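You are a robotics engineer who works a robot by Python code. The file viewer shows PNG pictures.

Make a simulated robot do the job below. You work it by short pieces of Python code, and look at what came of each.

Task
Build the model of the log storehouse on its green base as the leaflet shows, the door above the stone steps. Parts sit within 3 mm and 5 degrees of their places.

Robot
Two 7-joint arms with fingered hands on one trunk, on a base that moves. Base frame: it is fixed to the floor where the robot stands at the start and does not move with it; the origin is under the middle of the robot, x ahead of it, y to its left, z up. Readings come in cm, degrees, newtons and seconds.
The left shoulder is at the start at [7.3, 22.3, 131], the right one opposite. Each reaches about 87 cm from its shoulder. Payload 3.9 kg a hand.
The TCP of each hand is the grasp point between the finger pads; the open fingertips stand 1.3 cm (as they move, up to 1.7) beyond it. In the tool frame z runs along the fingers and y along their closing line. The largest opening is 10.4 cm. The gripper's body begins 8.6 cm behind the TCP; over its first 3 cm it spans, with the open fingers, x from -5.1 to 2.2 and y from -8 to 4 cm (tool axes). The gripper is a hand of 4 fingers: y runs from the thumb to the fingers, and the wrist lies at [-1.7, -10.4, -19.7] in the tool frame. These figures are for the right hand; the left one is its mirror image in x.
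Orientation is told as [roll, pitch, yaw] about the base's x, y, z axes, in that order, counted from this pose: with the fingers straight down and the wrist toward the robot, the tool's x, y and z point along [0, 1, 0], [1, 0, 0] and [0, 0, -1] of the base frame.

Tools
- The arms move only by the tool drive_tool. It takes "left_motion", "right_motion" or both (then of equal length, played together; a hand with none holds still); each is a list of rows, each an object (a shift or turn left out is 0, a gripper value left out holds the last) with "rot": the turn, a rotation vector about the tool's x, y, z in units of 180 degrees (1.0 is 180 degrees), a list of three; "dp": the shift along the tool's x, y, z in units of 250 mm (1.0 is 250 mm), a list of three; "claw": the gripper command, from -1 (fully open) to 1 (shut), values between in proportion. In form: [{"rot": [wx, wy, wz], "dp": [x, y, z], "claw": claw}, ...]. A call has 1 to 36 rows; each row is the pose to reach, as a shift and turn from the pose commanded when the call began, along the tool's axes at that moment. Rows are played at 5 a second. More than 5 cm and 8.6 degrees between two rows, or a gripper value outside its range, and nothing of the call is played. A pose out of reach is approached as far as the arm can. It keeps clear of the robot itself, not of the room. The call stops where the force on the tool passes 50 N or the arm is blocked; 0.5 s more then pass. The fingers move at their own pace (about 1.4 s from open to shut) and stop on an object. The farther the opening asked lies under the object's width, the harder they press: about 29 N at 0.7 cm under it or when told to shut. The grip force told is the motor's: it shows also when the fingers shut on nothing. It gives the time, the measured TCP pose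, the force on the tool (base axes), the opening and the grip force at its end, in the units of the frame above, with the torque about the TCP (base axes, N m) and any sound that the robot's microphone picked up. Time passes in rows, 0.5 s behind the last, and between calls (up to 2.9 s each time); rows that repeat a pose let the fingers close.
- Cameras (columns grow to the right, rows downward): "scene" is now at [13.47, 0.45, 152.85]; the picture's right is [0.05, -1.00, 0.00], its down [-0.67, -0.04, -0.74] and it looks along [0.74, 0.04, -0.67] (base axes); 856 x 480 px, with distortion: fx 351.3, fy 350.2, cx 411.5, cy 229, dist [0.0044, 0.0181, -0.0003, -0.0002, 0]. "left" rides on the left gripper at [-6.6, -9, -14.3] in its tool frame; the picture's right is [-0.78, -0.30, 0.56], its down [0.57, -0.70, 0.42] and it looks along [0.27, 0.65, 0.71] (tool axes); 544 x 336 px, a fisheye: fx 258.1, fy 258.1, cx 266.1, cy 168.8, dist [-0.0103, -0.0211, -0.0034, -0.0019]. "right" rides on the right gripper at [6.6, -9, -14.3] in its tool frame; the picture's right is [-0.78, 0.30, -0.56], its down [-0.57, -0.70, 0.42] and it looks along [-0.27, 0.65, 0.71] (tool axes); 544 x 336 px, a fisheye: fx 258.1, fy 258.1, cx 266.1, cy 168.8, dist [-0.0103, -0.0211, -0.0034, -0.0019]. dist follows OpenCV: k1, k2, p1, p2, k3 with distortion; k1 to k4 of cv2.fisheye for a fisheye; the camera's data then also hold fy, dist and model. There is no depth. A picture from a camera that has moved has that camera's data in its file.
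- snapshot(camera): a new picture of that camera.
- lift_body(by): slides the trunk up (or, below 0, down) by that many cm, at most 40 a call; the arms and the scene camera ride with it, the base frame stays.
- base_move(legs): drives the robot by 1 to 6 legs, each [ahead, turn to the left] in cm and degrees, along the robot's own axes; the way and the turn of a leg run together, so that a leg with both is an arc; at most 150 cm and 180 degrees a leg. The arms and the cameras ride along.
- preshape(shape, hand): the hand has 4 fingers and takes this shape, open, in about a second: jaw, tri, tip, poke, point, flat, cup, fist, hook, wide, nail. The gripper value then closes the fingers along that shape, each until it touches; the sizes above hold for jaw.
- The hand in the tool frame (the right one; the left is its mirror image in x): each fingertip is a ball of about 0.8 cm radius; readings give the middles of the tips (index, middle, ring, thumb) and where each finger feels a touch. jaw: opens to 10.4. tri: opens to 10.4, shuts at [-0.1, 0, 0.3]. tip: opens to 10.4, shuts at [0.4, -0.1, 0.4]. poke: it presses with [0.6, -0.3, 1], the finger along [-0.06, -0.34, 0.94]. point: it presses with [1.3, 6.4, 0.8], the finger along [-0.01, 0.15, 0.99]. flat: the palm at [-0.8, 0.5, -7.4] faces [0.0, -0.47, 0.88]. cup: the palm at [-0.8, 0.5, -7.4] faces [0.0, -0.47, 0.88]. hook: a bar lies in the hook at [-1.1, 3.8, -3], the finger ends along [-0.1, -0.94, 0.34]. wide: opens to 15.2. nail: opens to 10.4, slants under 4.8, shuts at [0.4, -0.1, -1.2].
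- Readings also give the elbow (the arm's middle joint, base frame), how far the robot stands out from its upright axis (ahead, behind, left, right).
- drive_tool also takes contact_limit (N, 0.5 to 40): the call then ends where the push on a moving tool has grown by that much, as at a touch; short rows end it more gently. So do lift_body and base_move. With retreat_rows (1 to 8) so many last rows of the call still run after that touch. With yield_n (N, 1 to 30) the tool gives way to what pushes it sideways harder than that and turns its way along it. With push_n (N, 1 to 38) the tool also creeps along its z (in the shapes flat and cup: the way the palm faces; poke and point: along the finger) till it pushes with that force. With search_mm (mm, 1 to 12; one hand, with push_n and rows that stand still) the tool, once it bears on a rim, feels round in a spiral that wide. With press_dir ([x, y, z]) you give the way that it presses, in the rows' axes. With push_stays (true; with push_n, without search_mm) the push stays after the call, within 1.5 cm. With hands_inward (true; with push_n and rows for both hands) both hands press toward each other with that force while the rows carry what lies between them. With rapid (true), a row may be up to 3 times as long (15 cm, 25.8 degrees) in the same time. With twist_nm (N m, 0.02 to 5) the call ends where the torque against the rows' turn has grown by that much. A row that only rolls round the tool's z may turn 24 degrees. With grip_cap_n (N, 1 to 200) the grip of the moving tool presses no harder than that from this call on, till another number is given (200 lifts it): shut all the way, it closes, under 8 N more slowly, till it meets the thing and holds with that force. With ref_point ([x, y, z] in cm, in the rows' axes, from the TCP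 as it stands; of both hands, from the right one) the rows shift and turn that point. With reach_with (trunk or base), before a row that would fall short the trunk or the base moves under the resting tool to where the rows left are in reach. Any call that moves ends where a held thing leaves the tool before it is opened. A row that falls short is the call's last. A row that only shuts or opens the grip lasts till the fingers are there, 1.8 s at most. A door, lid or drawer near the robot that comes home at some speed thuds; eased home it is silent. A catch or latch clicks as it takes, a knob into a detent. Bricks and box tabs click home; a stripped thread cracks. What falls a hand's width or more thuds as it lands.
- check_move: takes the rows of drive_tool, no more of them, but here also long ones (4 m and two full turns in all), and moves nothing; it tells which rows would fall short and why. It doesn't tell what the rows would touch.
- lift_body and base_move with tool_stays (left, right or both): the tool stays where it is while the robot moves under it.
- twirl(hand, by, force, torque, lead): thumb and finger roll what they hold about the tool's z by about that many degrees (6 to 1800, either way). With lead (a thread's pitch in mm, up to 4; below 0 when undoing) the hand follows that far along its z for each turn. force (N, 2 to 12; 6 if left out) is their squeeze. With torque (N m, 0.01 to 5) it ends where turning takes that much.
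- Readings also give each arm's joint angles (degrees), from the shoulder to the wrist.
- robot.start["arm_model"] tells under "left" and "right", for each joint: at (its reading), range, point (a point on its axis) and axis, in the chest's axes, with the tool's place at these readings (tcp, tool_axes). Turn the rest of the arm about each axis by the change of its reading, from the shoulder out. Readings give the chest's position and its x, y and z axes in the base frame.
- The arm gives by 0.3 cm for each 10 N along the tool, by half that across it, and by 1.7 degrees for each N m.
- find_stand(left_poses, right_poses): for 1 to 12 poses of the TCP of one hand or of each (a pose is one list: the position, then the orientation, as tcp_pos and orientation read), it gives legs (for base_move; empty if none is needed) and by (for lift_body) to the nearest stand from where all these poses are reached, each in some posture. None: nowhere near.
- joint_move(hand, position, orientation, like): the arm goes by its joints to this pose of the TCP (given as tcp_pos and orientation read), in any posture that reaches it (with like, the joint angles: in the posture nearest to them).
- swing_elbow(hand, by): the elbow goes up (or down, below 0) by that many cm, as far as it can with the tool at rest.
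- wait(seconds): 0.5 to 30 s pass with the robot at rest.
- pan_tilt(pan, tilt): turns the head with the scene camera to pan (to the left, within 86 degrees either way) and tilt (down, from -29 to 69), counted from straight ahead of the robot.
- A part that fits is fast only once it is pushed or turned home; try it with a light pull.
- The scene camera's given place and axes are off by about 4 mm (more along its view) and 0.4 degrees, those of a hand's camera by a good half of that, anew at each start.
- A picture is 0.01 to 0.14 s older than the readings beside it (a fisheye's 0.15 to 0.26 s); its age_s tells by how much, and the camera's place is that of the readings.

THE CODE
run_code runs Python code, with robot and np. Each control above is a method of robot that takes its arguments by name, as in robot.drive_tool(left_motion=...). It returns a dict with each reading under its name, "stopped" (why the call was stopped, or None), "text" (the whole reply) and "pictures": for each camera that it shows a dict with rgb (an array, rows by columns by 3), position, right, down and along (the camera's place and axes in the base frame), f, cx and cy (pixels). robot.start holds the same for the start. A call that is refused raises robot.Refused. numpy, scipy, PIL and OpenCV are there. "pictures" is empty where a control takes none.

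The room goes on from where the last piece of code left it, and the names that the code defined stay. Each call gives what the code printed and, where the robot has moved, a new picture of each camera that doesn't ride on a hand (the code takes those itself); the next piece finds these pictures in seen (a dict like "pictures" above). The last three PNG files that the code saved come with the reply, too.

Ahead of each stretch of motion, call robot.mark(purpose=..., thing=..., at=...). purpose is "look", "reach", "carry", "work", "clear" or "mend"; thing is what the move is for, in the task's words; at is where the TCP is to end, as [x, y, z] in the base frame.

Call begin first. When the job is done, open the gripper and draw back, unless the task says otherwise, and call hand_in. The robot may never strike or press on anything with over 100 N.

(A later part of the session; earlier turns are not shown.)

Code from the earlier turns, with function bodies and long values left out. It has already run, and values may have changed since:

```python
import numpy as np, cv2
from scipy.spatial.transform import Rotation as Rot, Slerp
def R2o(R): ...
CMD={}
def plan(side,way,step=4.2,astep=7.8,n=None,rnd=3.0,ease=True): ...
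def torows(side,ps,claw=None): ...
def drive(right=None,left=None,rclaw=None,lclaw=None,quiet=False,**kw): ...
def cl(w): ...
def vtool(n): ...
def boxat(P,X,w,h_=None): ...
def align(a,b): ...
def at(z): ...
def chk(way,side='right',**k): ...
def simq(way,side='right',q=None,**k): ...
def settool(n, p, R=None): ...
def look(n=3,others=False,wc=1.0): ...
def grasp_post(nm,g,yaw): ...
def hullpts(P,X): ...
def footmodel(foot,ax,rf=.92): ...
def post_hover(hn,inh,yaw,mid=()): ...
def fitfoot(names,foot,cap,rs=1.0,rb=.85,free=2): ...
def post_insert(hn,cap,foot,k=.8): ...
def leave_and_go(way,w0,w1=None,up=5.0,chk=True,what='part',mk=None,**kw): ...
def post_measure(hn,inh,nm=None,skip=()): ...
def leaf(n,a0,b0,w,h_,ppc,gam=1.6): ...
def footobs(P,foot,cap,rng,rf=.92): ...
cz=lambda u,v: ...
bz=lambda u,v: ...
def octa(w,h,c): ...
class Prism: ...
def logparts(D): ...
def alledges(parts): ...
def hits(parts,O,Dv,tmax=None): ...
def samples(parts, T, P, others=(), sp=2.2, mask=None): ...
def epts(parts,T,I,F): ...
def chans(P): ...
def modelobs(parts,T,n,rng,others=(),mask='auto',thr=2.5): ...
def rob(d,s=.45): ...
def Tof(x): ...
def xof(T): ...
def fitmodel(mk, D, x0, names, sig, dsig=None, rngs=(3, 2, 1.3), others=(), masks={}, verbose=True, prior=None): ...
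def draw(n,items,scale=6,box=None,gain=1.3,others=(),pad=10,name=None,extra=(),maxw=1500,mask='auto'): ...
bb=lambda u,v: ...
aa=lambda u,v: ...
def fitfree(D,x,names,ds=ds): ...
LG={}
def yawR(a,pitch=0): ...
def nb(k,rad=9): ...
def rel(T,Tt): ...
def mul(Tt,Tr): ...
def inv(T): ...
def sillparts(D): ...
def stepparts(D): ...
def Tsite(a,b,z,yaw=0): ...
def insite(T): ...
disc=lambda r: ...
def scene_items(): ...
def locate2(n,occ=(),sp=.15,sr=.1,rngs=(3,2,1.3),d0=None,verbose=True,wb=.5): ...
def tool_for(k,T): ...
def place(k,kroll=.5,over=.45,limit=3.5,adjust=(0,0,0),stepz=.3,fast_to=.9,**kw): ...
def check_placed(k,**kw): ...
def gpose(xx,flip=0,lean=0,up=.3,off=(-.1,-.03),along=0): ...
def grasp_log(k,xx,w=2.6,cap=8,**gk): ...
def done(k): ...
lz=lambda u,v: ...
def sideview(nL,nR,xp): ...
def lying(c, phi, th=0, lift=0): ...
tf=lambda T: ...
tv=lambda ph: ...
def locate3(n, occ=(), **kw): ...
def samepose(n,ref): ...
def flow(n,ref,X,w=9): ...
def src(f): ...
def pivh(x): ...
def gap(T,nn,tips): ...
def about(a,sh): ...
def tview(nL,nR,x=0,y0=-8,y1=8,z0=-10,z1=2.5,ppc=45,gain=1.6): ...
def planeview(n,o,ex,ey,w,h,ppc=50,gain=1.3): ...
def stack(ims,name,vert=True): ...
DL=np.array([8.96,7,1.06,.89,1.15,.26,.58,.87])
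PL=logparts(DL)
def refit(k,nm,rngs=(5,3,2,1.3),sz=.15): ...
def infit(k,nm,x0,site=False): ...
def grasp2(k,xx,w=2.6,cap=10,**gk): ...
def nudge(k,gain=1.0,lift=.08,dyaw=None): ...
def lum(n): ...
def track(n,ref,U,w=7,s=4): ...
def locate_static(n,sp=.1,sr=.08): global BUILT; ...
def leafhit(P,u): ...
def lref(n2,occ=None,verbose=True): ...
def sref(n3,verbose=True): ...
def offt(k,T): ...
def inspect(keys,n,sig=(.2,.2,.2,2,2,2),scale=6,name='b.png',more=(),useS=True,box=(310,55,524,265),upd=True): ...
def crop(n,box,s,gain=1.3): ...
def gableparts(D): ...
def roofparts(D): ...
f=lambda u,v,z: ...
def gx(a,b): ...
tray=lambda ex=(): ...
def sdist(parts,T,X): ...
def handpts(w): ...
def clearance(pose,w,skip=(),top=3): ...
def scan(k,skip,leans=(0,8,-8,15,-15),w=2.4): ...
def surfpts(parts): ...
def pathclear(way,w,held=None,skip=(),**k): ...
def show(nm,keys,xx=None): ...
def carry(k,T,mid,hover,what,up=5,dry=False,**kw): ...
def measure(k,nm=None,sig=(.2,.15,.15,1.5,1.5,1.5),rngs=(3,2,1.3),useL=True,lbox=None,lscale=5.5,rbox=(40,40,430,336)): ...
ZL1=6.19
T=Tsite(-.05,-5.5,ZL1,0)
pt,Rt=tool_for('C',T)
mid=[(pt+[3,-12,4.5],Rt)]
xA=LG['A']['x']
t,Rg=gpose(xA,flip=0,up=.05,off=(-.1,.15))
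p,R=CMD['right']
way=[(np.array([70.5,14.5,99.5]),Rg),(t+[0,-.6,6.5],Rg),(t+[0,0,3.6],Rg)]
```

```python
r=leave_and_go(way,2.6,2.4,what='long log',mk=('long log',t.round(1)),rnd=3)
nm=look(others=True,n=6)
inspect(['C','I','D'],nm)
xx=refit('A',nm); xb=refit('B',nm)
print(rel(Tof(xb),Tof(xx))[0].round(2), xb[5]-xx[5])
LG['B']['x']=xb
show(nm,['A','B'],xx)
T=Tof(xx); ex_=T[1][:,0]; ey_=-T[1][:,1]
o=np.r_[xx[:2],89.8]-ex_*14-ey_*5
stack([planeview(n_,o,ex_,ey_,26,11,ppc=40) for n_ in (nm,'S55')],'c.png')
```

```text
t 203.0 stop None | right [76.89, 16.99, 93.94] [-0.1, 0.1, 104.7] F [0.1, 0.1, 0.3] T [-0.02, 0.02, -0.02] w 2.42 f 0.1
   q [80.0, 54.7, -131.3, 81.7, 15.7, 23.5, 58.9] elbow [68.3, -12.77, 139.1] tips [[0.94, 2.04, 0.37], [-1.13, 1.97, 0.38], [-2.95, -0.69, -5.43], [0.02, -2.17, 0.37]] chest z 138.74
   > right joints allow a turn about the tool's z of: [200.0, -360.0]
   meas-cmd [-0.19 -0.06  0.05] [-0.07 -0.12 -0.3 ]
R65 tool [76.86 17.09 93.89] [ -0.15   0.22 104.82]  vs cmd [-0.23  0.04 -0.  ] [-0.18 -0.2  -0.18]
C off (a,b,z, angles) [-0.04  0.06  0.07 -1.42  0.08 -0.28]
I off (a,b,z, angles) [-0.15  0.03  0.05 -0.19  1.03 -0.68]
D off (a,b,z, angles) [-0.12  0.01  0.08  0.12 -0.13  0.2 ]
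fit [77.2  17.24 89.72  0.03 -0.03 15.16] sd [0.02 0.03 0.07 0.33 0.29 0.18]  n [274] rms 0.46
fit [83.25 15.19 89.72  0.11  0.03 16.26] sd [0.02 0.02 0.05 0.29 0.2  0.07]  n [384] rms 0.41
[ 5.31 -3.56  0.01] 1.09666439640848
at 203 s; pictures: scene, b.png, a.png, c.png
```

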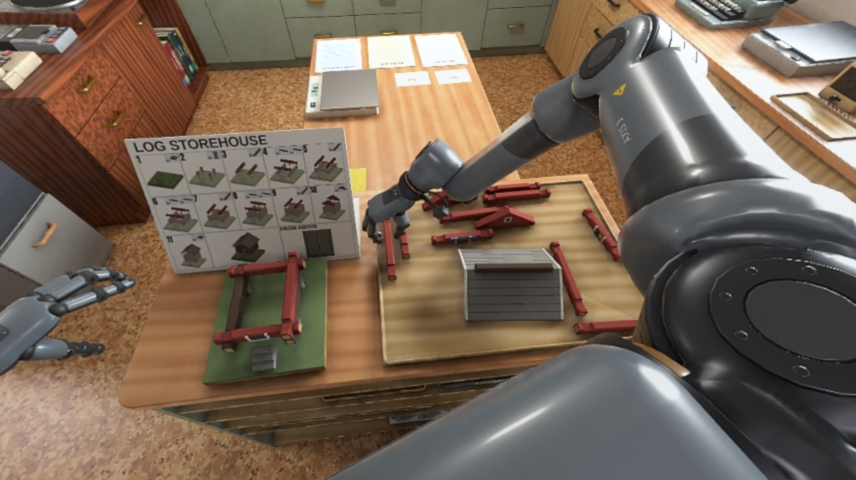

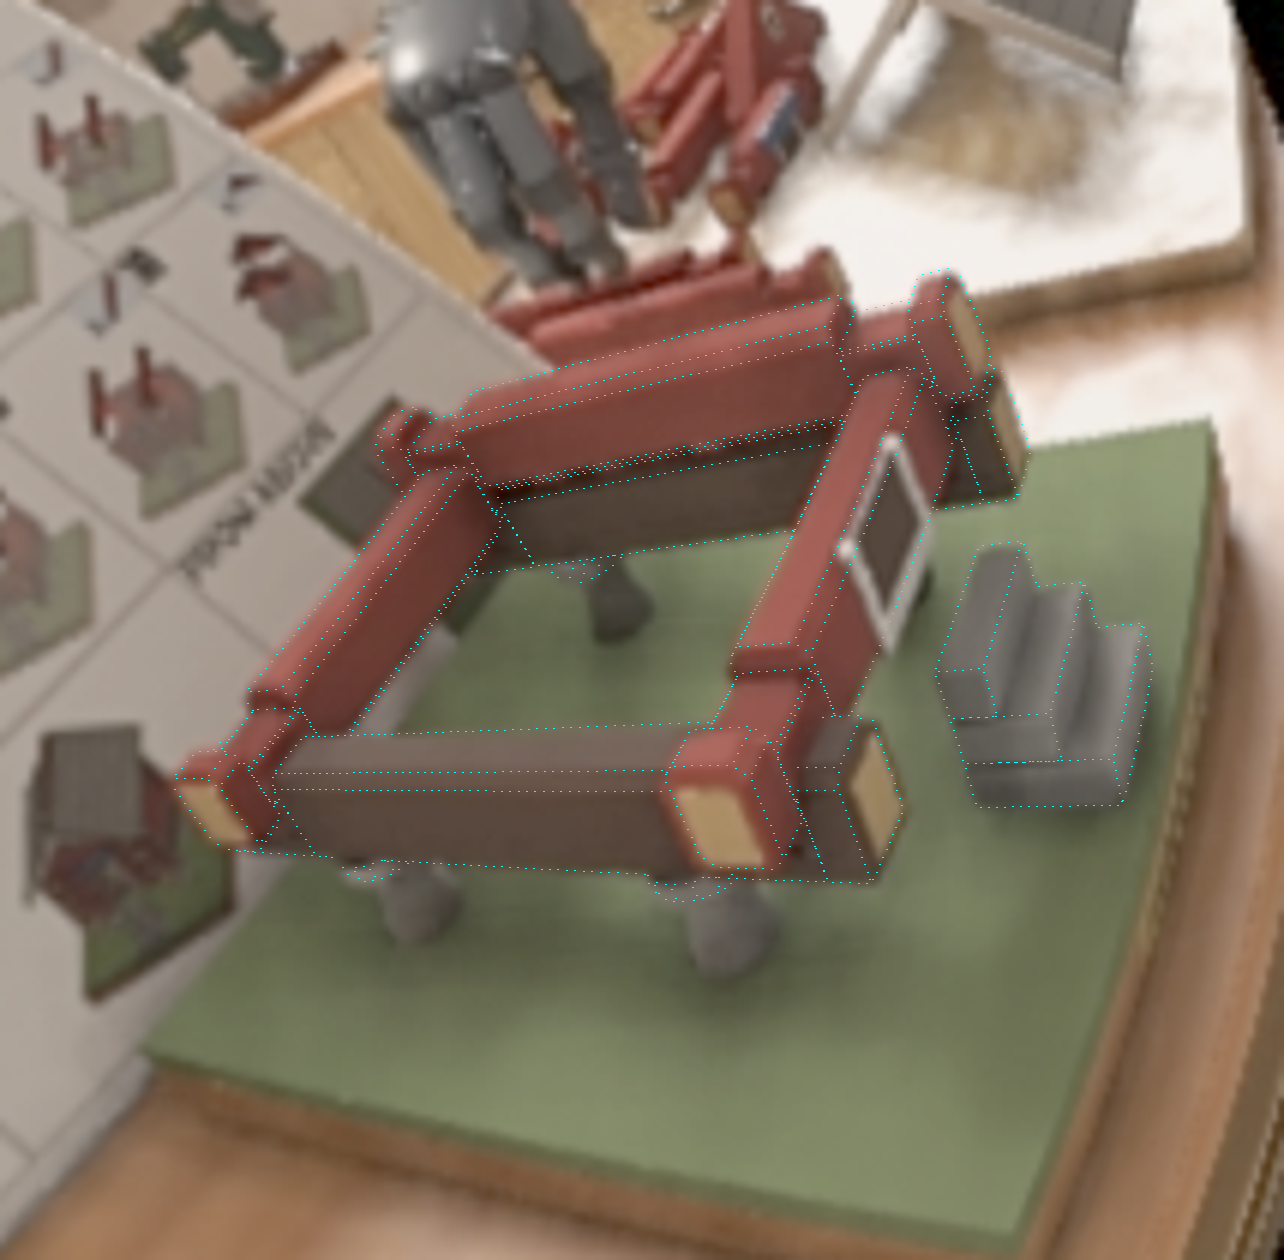

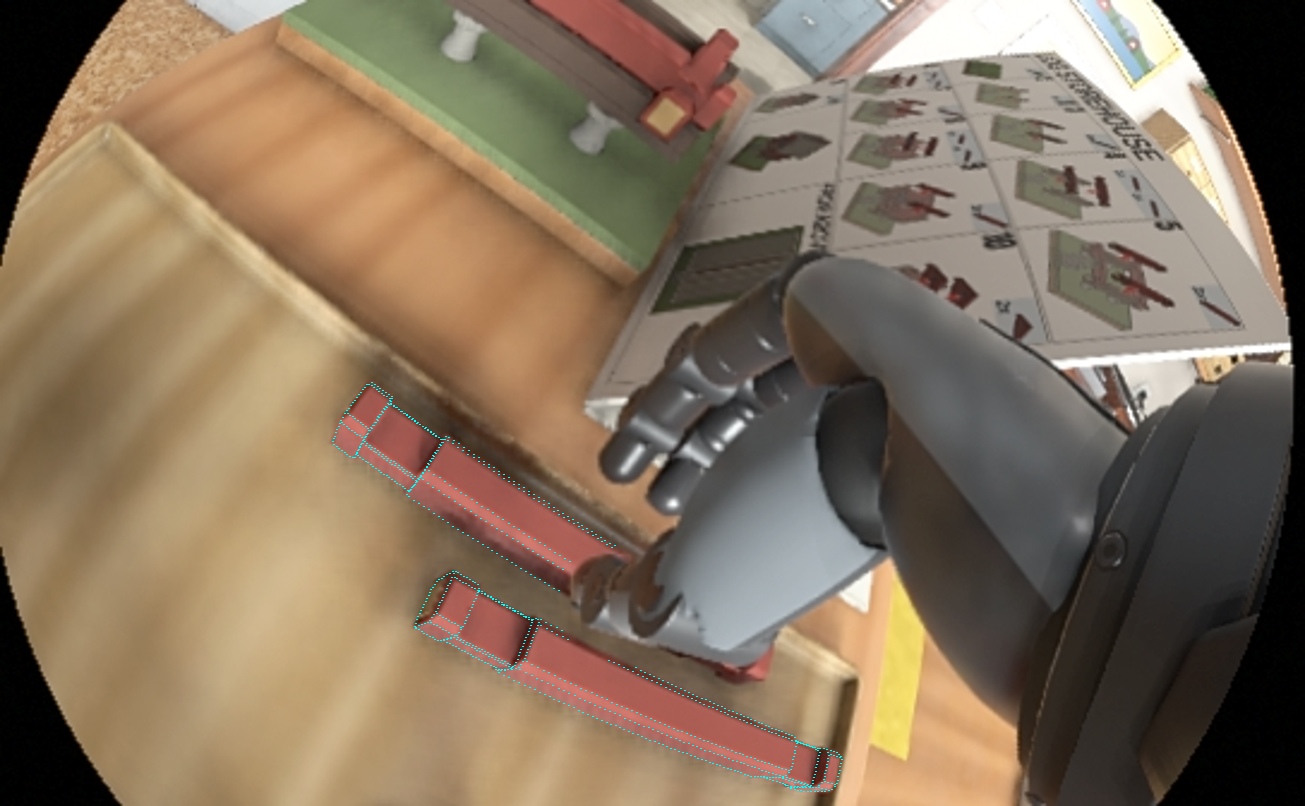

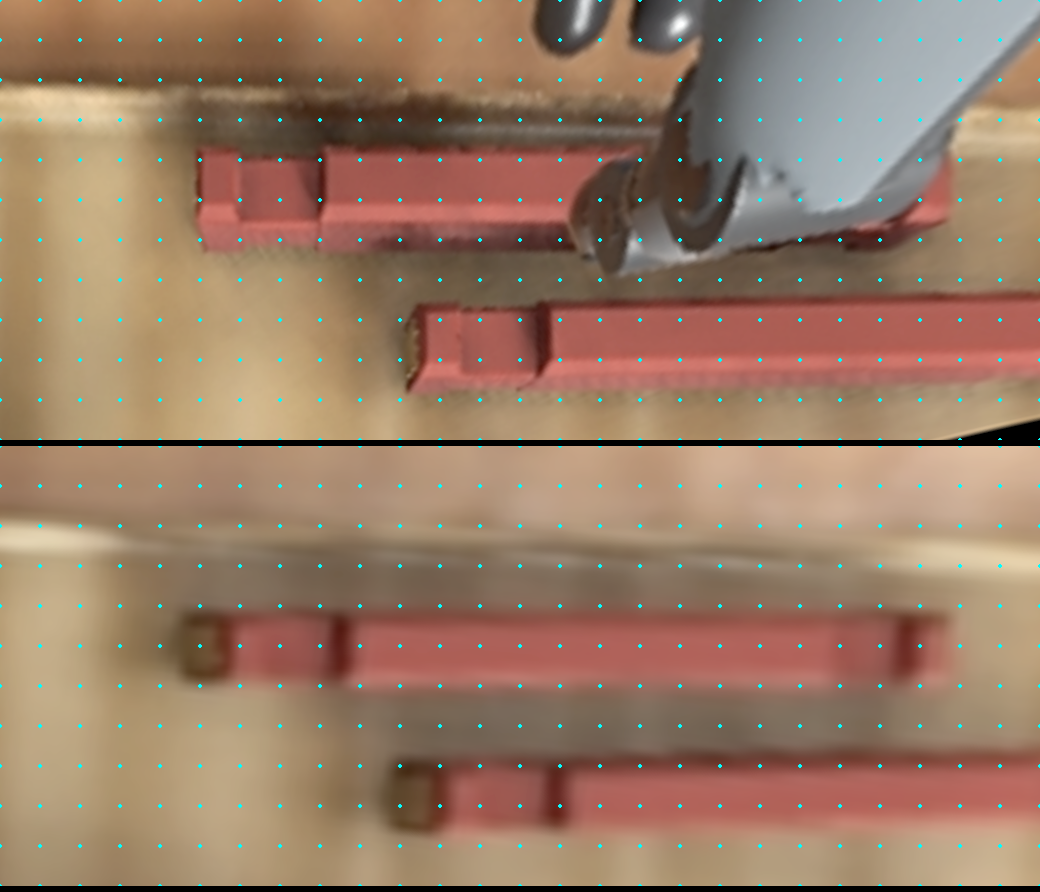

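```python
xx[3:5]=0; xx[2]=89.76; LG['A']['x']=xx.copy()
t,Rg=gpose(xx,flip=0,up=.22,off=(-.1,.05))
ps=[(t+[0,0,z],Rg) for z in (2.8,2.0,1.3,.7,.3,.1,0,0)]
r=drive(right=ps,rclaw=cl(2.08),contact_limit=2.5)
nm=look(others=False,n=5)
x2,_=fitmodel(logparts,DL,xx,[nm],[.3,.3,.2,1,.3,2],rngs=(3,2,1.3),others=nb('A'))
xb2,_=fitmodel(logparts,DL,xb,[nm],[.3,.3,.2,4,.3,2],rngs=(4,3,2,1.3),others=nb('B'))
Ti=rel(Tof(x2),vtool(nm)); print(Ti[0].round(2),Rot.from_matrix(Ti[1]).as_euler('xyz',degrees=True).round(1),vtool(nm)[0],t)
draw(nm,[(PL,Tof(x2)),(PL,Tof(xb2))],4,box=(90,70,420,336),name='a.png',gain=1.3)
```

```text
t 205.1 stop None | right [77.14, 17.12, 90.29] [0.3, -0.2, 105.2] F [0.4, -0.3, 1.5] T [-0.01, -0.02, -0.03] w 2.25 f 0.1
   q [74.1, 50.4, -129.2, 74.2, 17.3, 25.5, 56.2] elbow [68.12, -11.61, 135.8] tips [[0.8, 1.84, 0.35], [-1.2, 1.75, 0.39], [-2.95, -0.69, -5.43], [-0.03, -1.89, 0.26]] chest z 138.74
   > right joints allow a turn about the tool's z of: [220.0, -60.0]
   meas-cmd [ 0.03 -0.04 -0.04] [0.11 0.34 0.04]
R66 tool [77.09 17.21 90.33] [  0.3   -0.19 105.31]  vs cmd [-0.03  0.04  0.  ] [0.11 0.34 0.15]
fit [77.11 17.21 89.57 -0.45  0.02 15.15] sd [0.01 0.02 0.03 0.36 0.2  0.13]  n [306] rms 0.48
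fit [83.3  15.07 89.51 -0.61 -0.24 17.06] sd [0.02 0.02 0.04 0.29 0.18 0.07]  n [391] rms 0.42
[-0.01  0.05  0.75] [ 179.4    0.3 -179.8] [77.11605568 17.15931046 90.31537245] [77.11345939 17.16494106 90.33      ]
at 205 s; pictures: scene, a.png
```

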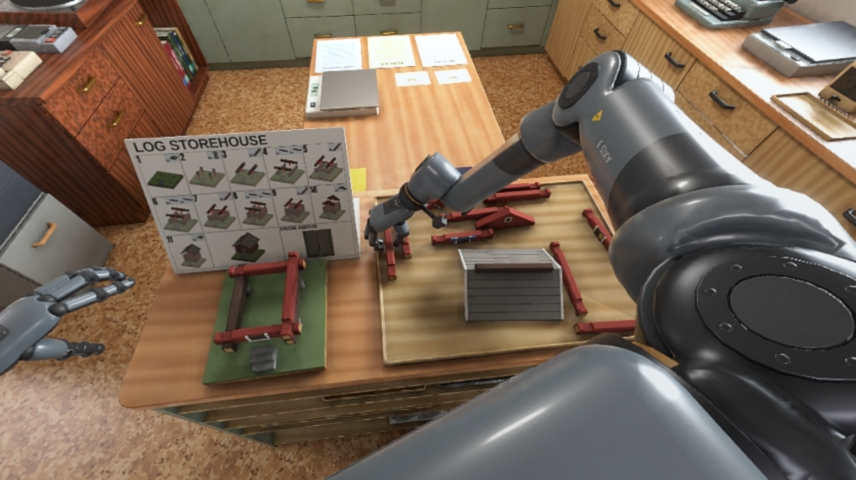

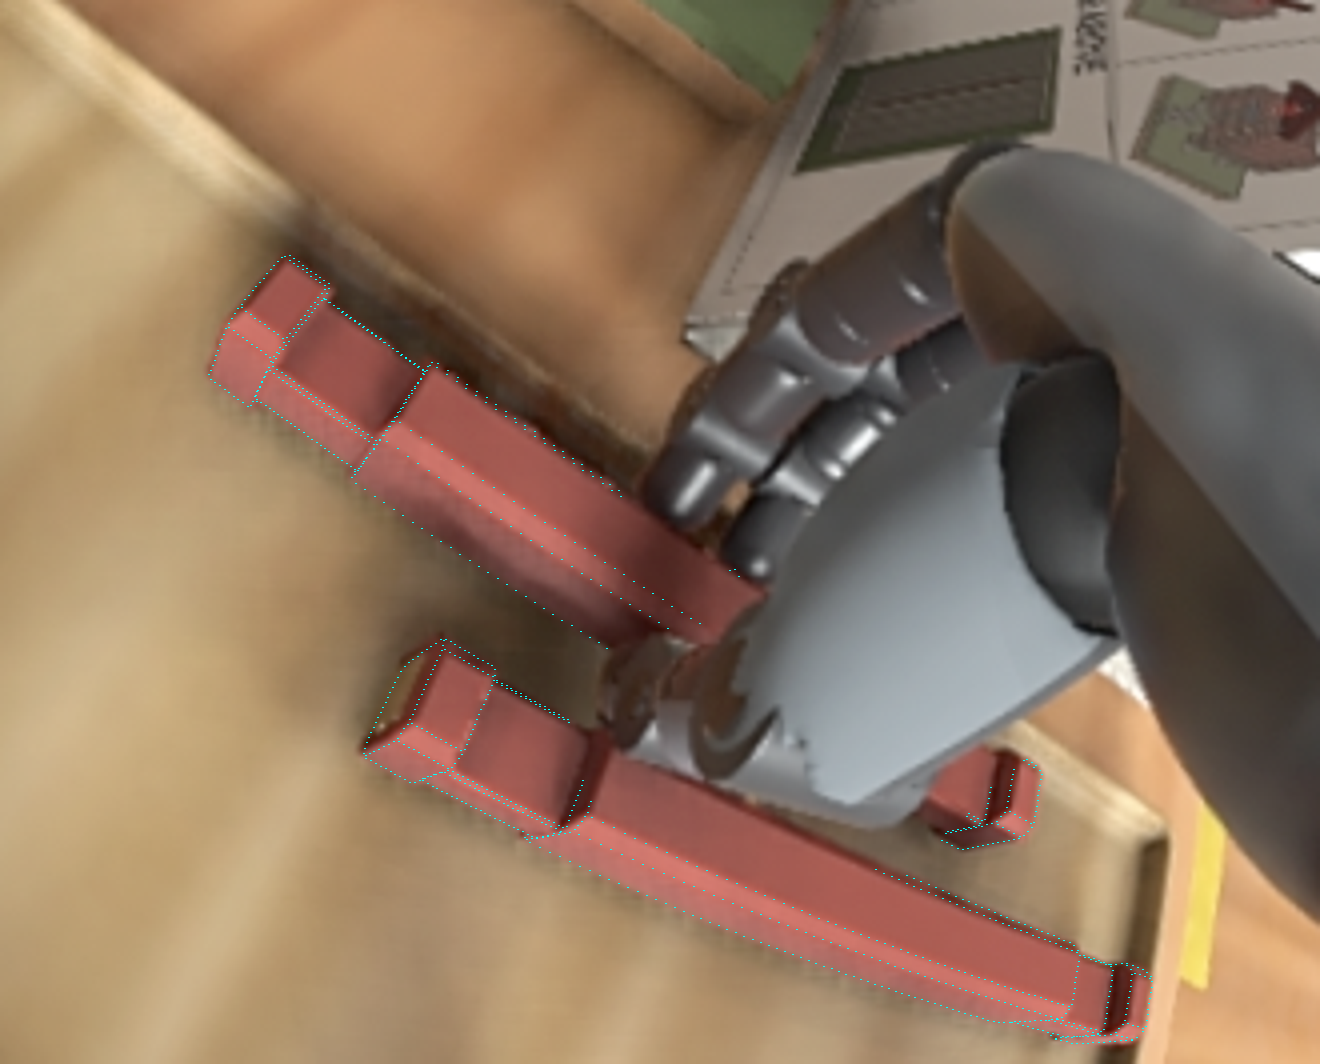

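```python
LG['B']['x']=xb2.copy(); LG['B']['x'][2:5]=[89.8,0,0]
p,R=CMD['right']
ps=[(p+[0,0,-.12],R),(p+[0,0,-.22],R),(p+[0,0,-.22],R),(p+[0,0,-.22],R),(p+[0,0,-.22],R)]
r=drive(right=ps,rclaw=[cl(2.08),cl(2.08),1,1,1],grip_cap_n=10,contact_limit=5)
nm=look(others=False,n=5); infit('A',nm,x2)
```

```text
t 206.9 stop None | right [76.96, 17.16, 90.14] [0.3, -0.1, 105.2] F [-0.2, 0.3, 0.3] T [0.04, 0.02, -0.01] w 1.56 f 10.0
   q [73.7, 50.1, -129.0, 73.8, 17.4, 25.5, 56.0] elbow [68.04, -11.46, 135.52] tips [[0.76, 1.39, 0.43], [-1.13, 1.29, 0.39], [-2.99, -0.61, -5.92], [0.0, -1.57, 0.21]] chest z 138.73
   > left_mean force: [0.04, 0.09, 0.14]
   > right_mean force: [-0.03, 0.01, 0.75]
   > right_touch: [[0.9, 0.84, 0.43], [-1.12, 0.76, 0.28], -, [0.01, -1.03, 0.22]]
   > right joints allow a turn about the tool's z of: [220.0, -60.0]
   meas-cmd [-0.16  0.    0.04] [-0.09 -0.02 -0.11]
R67 tool [77.   17.19 90.07] [  0.32  -0.17 105.21]  vs cmd [-0.12  0.03 -0.02] [-0.03  0.02 -0.09]
spread [0.02 0.   0.02 8.03 0.19 3.93]
fit [77.1  17.27 89.71 -1.76  0.09 13.1 ] sd [0.01 0.02 0.03 0.38 0.22 0.15]  n [329] rms 0.46
in hand [-0.1   0.07  0.39] [ 178.1    0.2 -177.9]
at 207 s; pictures: scene, a.png
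```

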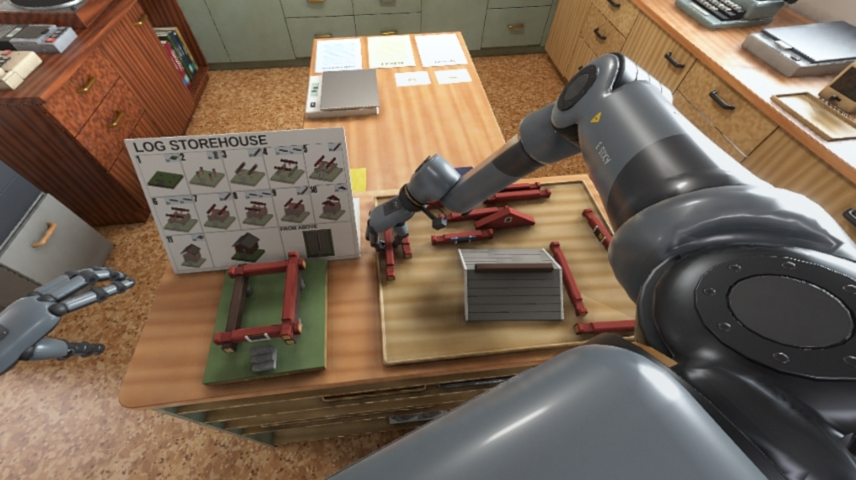

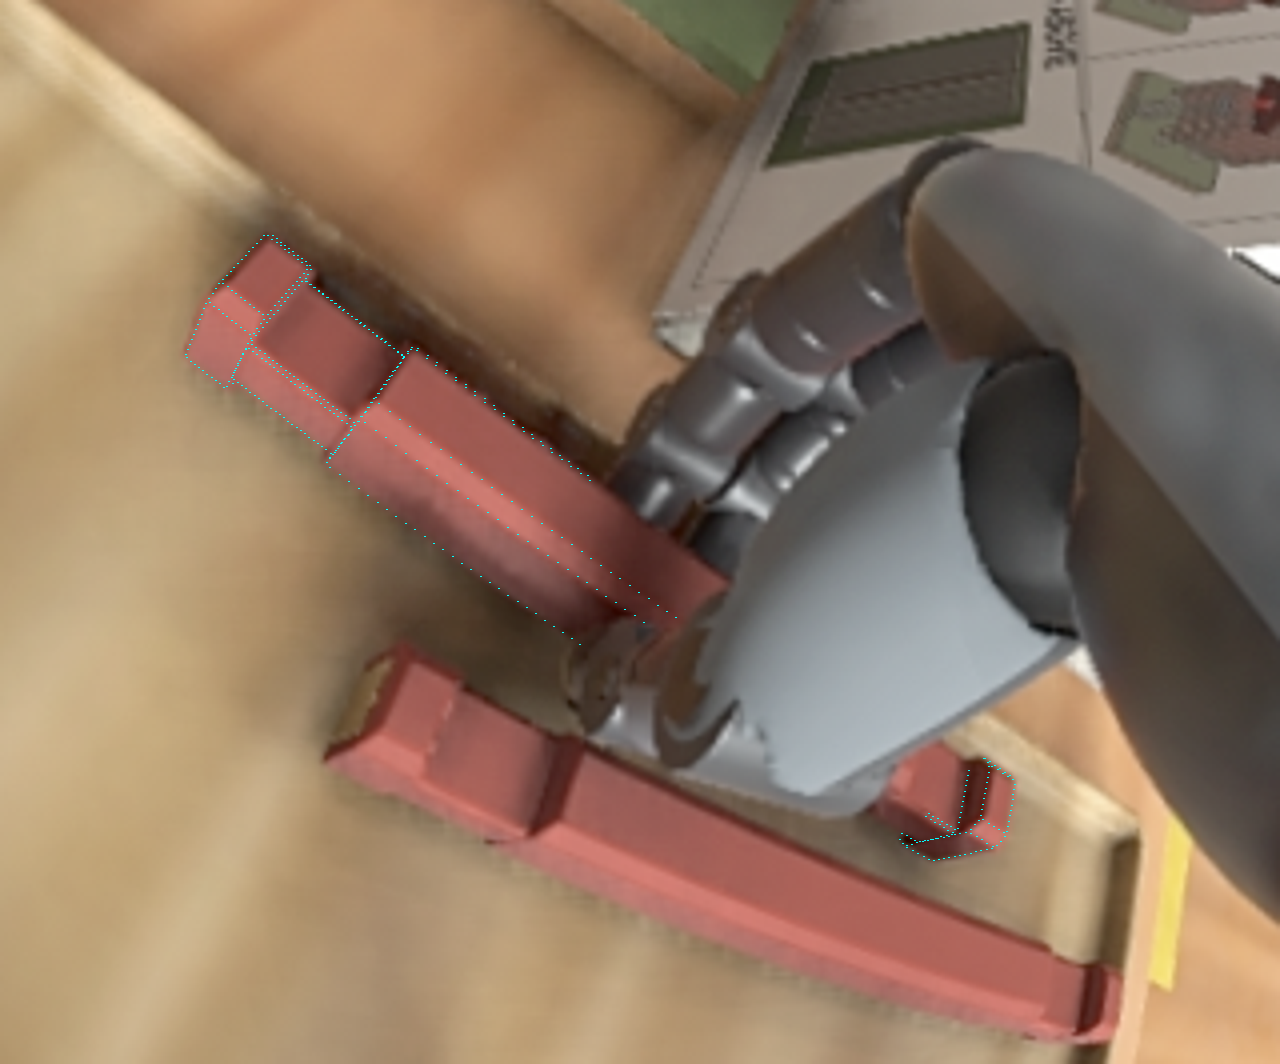

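```python
T=Tsite(-.05,5.5,ZL1,0)
p,R=CMD['right']; pt,Rt=tool_for('A',T); print(pt,R2o(Rt))
mid=[(np.array([67,15.5,99.5]),R),(np.array([60,29,101.8]),Rt)]
way=carry('A',T,mid,1.9,'long log',up=5,dry=True)
```

```text
[56.1918119  43.645503   96.96201283] [  0.17363577  -1.92692409 107.61320248]
clear [(0.4, 'B', 'thumb', '0/34'), (0.9, 'D', 'held', '33/34'), (1.0, 'I', 'held', '33/34'), (1.8, 'dk1', 'held', '33/34'), (1.8, 'leaflet', 'middle', '0/34')]
16 rows
at 207 s; pictures: scene
```

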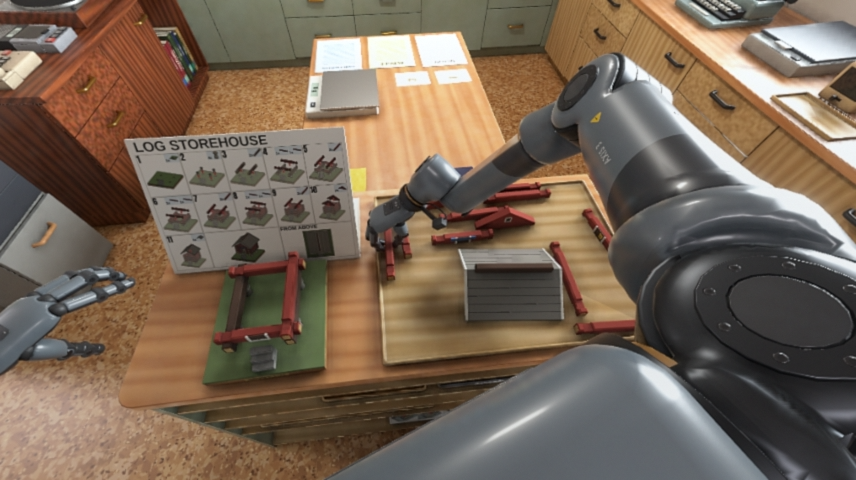

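```python
r=carry('A',T,mid,1.9,'long log',up=5,step=3.5)
nm=measure('A')
```

```text
clear [(0.4, 'B', 'thumb', '0/34'), (0.9, 'D', 'held', '33/34'), (1.0, 'I', 'held', '33/34'), (1.8, 'dk1', 'held', '33/34'), (1.8, 'leaflet', 'middle', '0/34')]
t 210.7 stop None | right [56.12, 43.57, 98.83] [0.1, -1.9, 107.7] F [0.3, 0.2, -0.6] T [0.03, 0.02, 0.01] w 1.51 f 10.0
   q [94.4, 17.2, -127.9, 78.8, 29.3, 5.2, 76.7] elbow [62.13, 6.52, 140.36] tips [[0.76, 1.39, 0.43], [-1.15, 1.22, 0.28], [-3.05, -0.53, -6.37], [0.0, -1.57, 0.21]] chest z 138.74
   > left_mean force: [0.36, -0.41, 0.06]
   > right_mean force: [0.1, 0.39, -0.49]
   > right_touch: [[0.73, 0.79, 0.41], [-1.08, 0.65, 0.3], -, [-0.04, -0.96, 0.32]]
   > right joints allow a turn about the tool's z of: [130.0, -50.0]
   meas-cmd [-0.07 -0.08 -0.03] [-0.   -0.08  0.08]
R68 tool [56.17 43.58 98.83] [  0.12  -1.89 107.68]  vs cmd [-0.02 -0.07 -0.04] [-0.02 -0.06  0.06]
coarse [-0.  -0.1 -0.1] R68 loc shift [ 0.1  -0.    0.03] rot [-0.01  0.06  0.07] sd [0.02 0.02 0.02] n 12 828 rms 0.38
fit [56.38 43.57 98.38 -1.46 -1.61 15.93] sd [0.01 0.01 0.01 0.36 0.08 0.06]  n [318, 218] rms 0.48
in hand [-0.16  0.01  0.39] | off (a,b,z,ang) [ 0.07 -0.21  1.81 -1.46 -1.61  0.43] | right cam only [ 0.07 -0.24  1.85 -1.58 -1.12  0.74]
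at 211 s; pictures: scene, a.png, b.png
```

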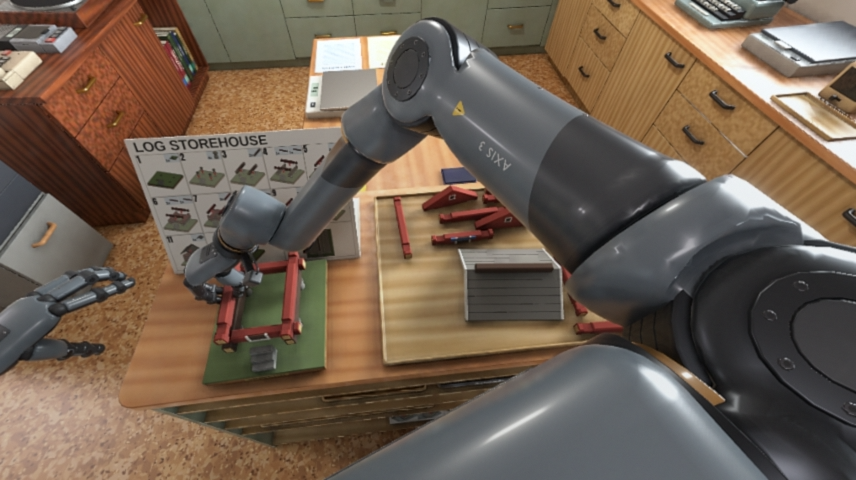

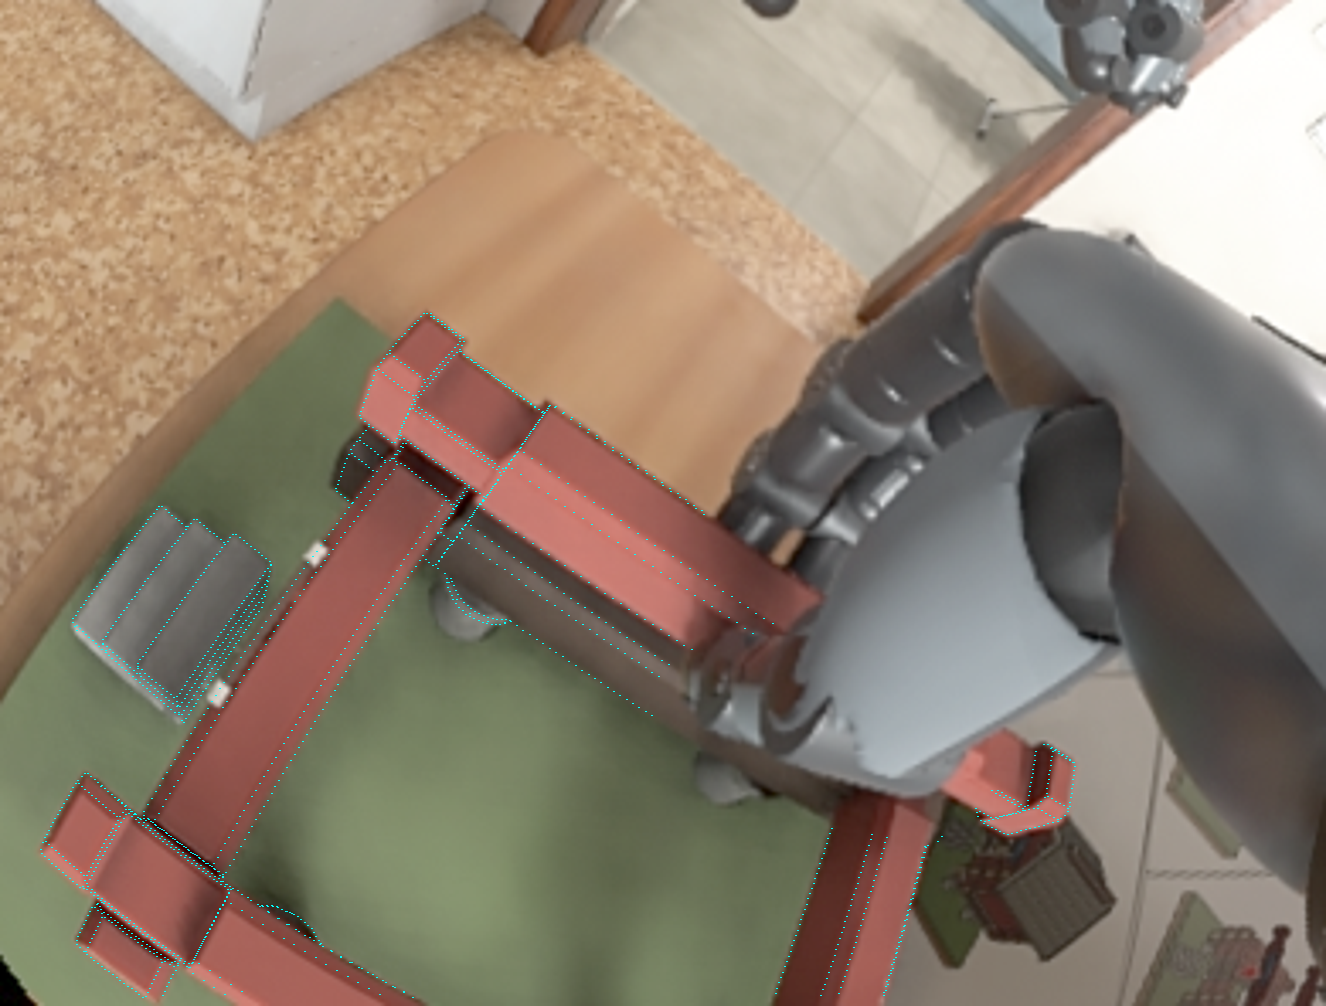

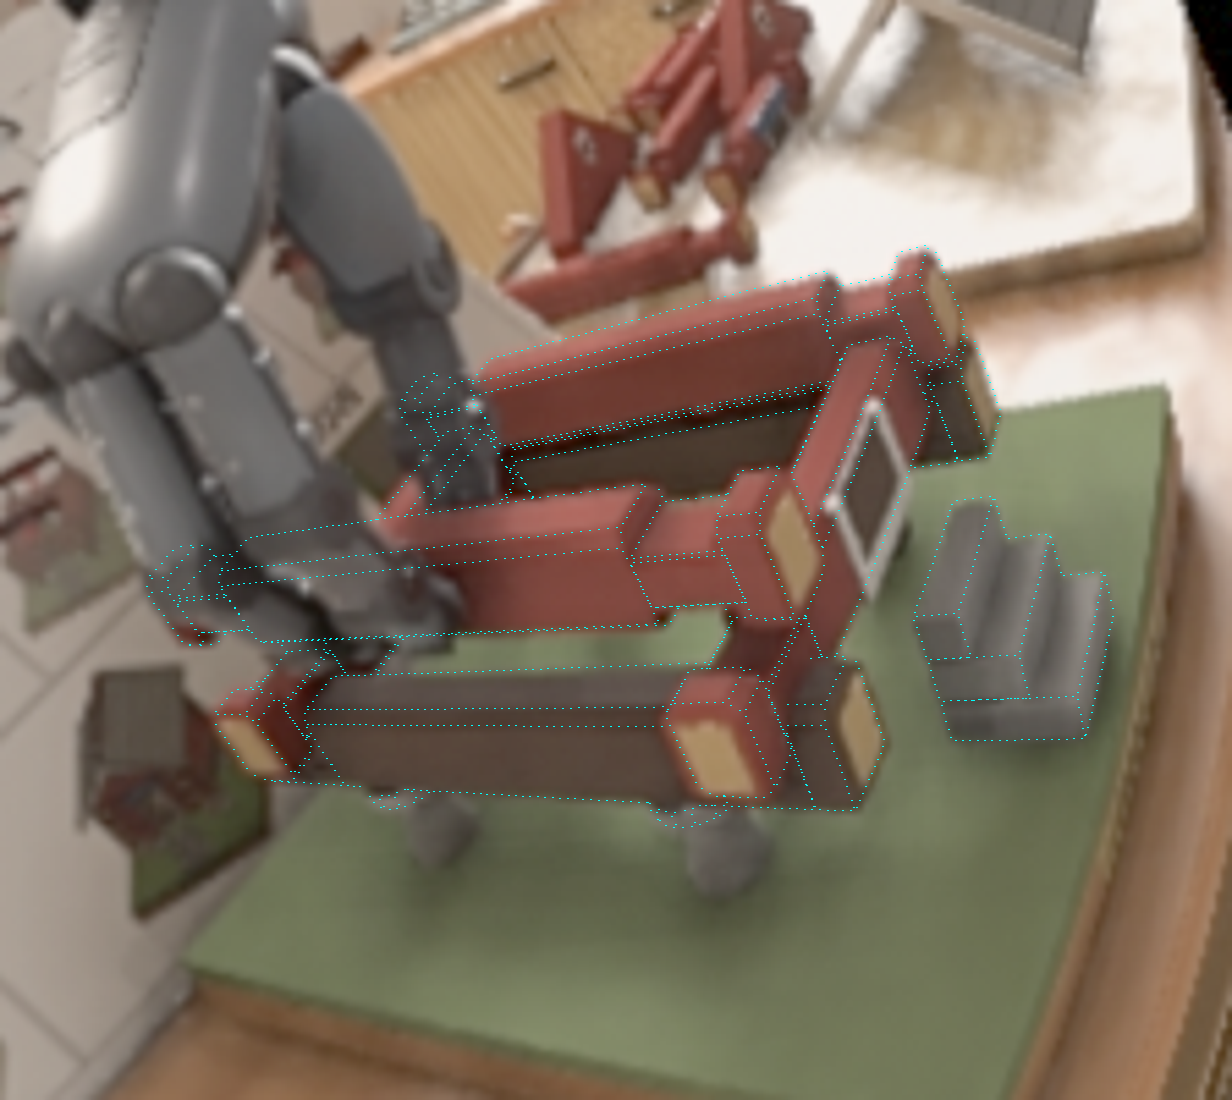

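```python
r=place('A',over=.35,kroll=.7)
nm=check_placed('A')
```

```text
t 212.7 stop stopped in row 7 (right hand): the force on the tool changed by as much as was asked; the commanded pose now lies on the row's line, as far along as the tool got | right [56.18, 43.94, 96.99] [1.4, -2.9, 107.1] F [0.1, -0.3, -0.6] T [0.01, 0.01, 0.0] w 1.64 f 10.1
   q [90.4, 16.2, -126.8, 75.3, 29.2, 5.9, 75.1] elbow [62.22, 6.57, 138.12] tips [[0.88, 1.4, 0.35], [-1.09, 1.37, 0.36], [-3.05, -0.49, -6.46], [0.0, -1.57, 0.21]] chest z 138.73
   > right_touch: [[0.83, 0.81, 0.32], [-1.12, 0.7, 0.32], -, [-0.05, -1.01, 0.19]]
   > right joints allow a turn about the tool's z of: [130.0, -50.0]
   > stopped in row 7 (right hand): the force on the tool changed by as much as was asked; the commanded pose now lies on the row's line, as far along as the tool got
   meas-cmd [0.06 0.25 0.33] [ 0.04 -0.36 -0.18]
   (synced)
R69 tool [55.98 43.76 97.09] [  1.27  -2.87 107.21]  vs cmd [-0.2  -0.18  0.1 ] [ 0.01 -0.14  0.1 ]
coarse [-0.  -0.1 -0.1] R69 loc shift [ 0.05 -0.04 -0.05] rot [0.15 0.01 0.12] sd [0.02 0.02 0.01] n 9 925 rms 0.42
fit [56.25 43.83 96.56  0.6   0.42 15.55] sd [0.01 0.01 0.01 0.37 0.09 0.08]  n [310, 205] rms 0.51
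in hand [-0.15  0.    0.34] | off (a,b,z,ang) [ 0.01  0.07 -0.01  0.6   0.42  0.05] | right cam only [ 0.01  0.06  0.01  0.15  0.22 -0.11]
at 213 s; pictures: scene, a.png, b.png
```

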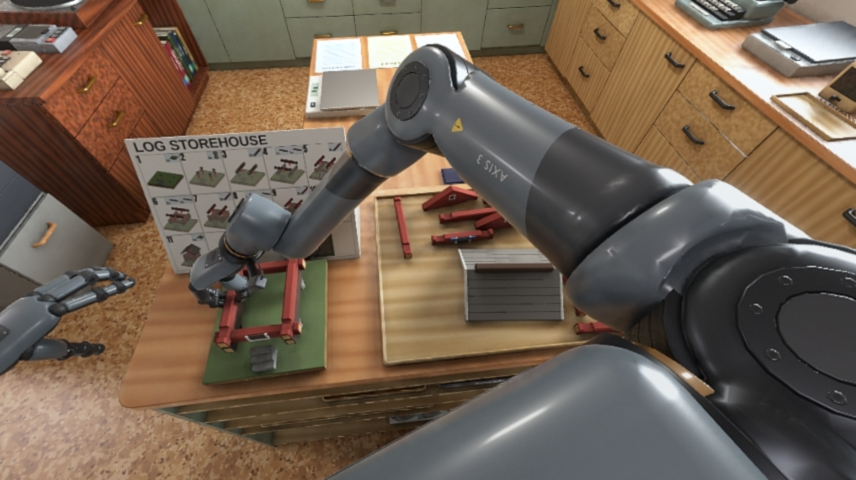

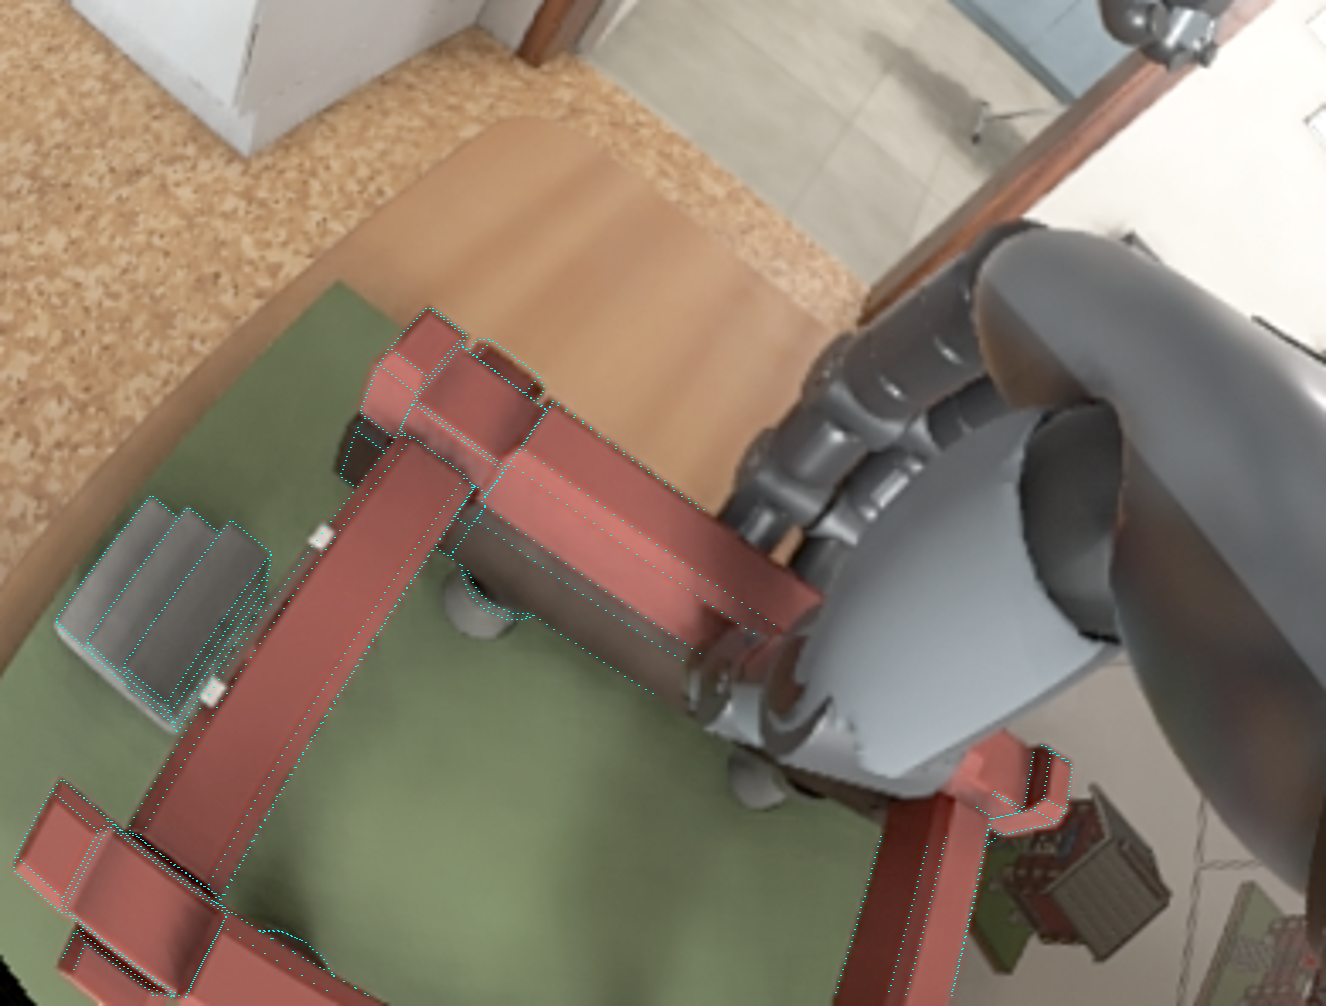

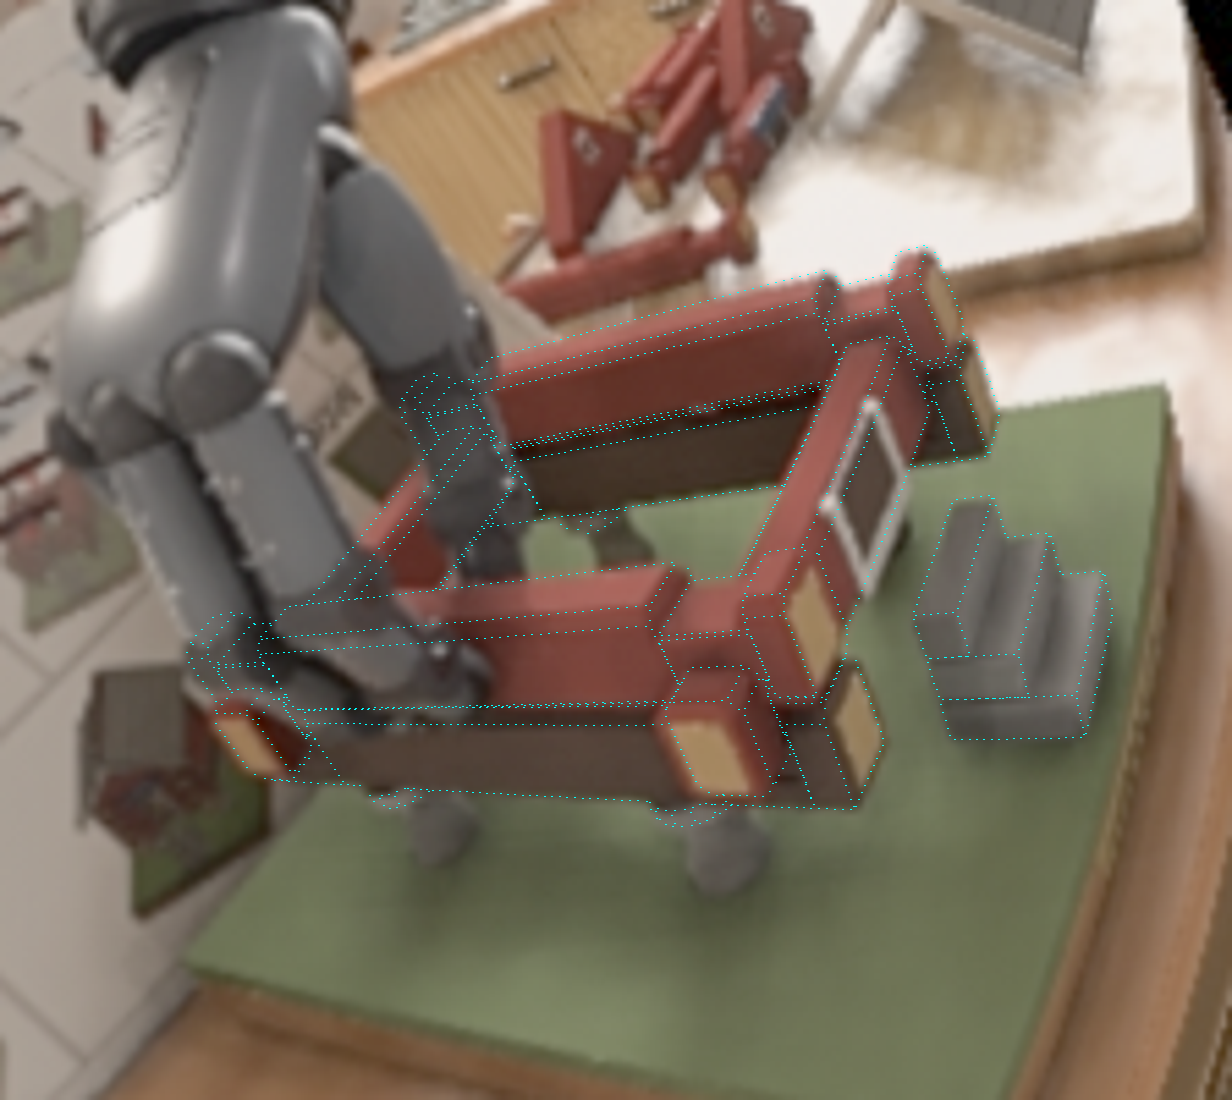

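```python
done('A')
xJ=LG['J']['x']; t,Rg=gpose(xJ,flip=180,up=.05,off=(-.1,.15)); print(t,R2o(Rg))
p,R=CMD['right']
way=[(np.array([66,14,103]),yawR(35)),(np.array([80,-18,102]),yawR(-42)),(t+[0,0,8],Rg),(t+[0,0,3.8],Rg)]
pathclear([(p+[0,0,5],R)]+way,2.6,skip=('A',)); print(chk([(p+[0,0,5],R)]+way+[(t,Rg)]))
print(simq([(p+[0,0,5],R)]+way+[(t,Rg)])[::3].round(0))
crop('S55',(575,200,635,270),14).save('a.png')
```

```text
[ 87.67555707 -33.27833877  90.28817523] [  0.           0.         -68.42925361]
clear [(1.3, 'dk1', 'thumb', '0/63'), (2.2, 'J', 'middle', '62/63'), (3.3, 'C', 'thumb', '8/63'), (4.4, 'D', 'index', '0/63'), (4.6, 'roof', 'thumb', '36/63')]
every row is in reach
right fingertips at the last pose, as now bent (base frame): [[88.6, -34.4, 90.1], [86.8, -35.0, 90.0], [84.5, -34.1, 96.8], [86.8, -31.9, 90.2]]
[[  93.   17. -127.   78.   29.    6.   76.    0.   62.    6.  140.]
 [  91.   38. -120.  103.   22.  -16.   85.    0.   67.   -2.  142.]
 [  85.   55. -119.  120.   14.  -37.   98.    0.   68.  -11.  142.]
 [  81.   69. -121.  132.   11.  -52.  110.    0.   67.  -19.  142.]
 [  77.   82. -124.  137.   10.  -61.  121.    0.   64.  -25.  143.]
 [  75.   94. -125.  137.   13.  -64.  130.    0.   61.  -30.  144.]
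 [  74.  102. -125.  133.   24.  -64.  137.    0.   58.  -33.  146.]
 [  74.  104. -125.  120.   38.  -61.  141.    0.   57.  -33.  146.]
 [  69.   96. -125.   97.   55.  -52.  141.    0.   60.  -31.  144.]
 [  60.   83. -126.   85.   56.  -45.  148.    0.   63.  -28.  139.]]
at 213 s; pictures: scene, a.png
```

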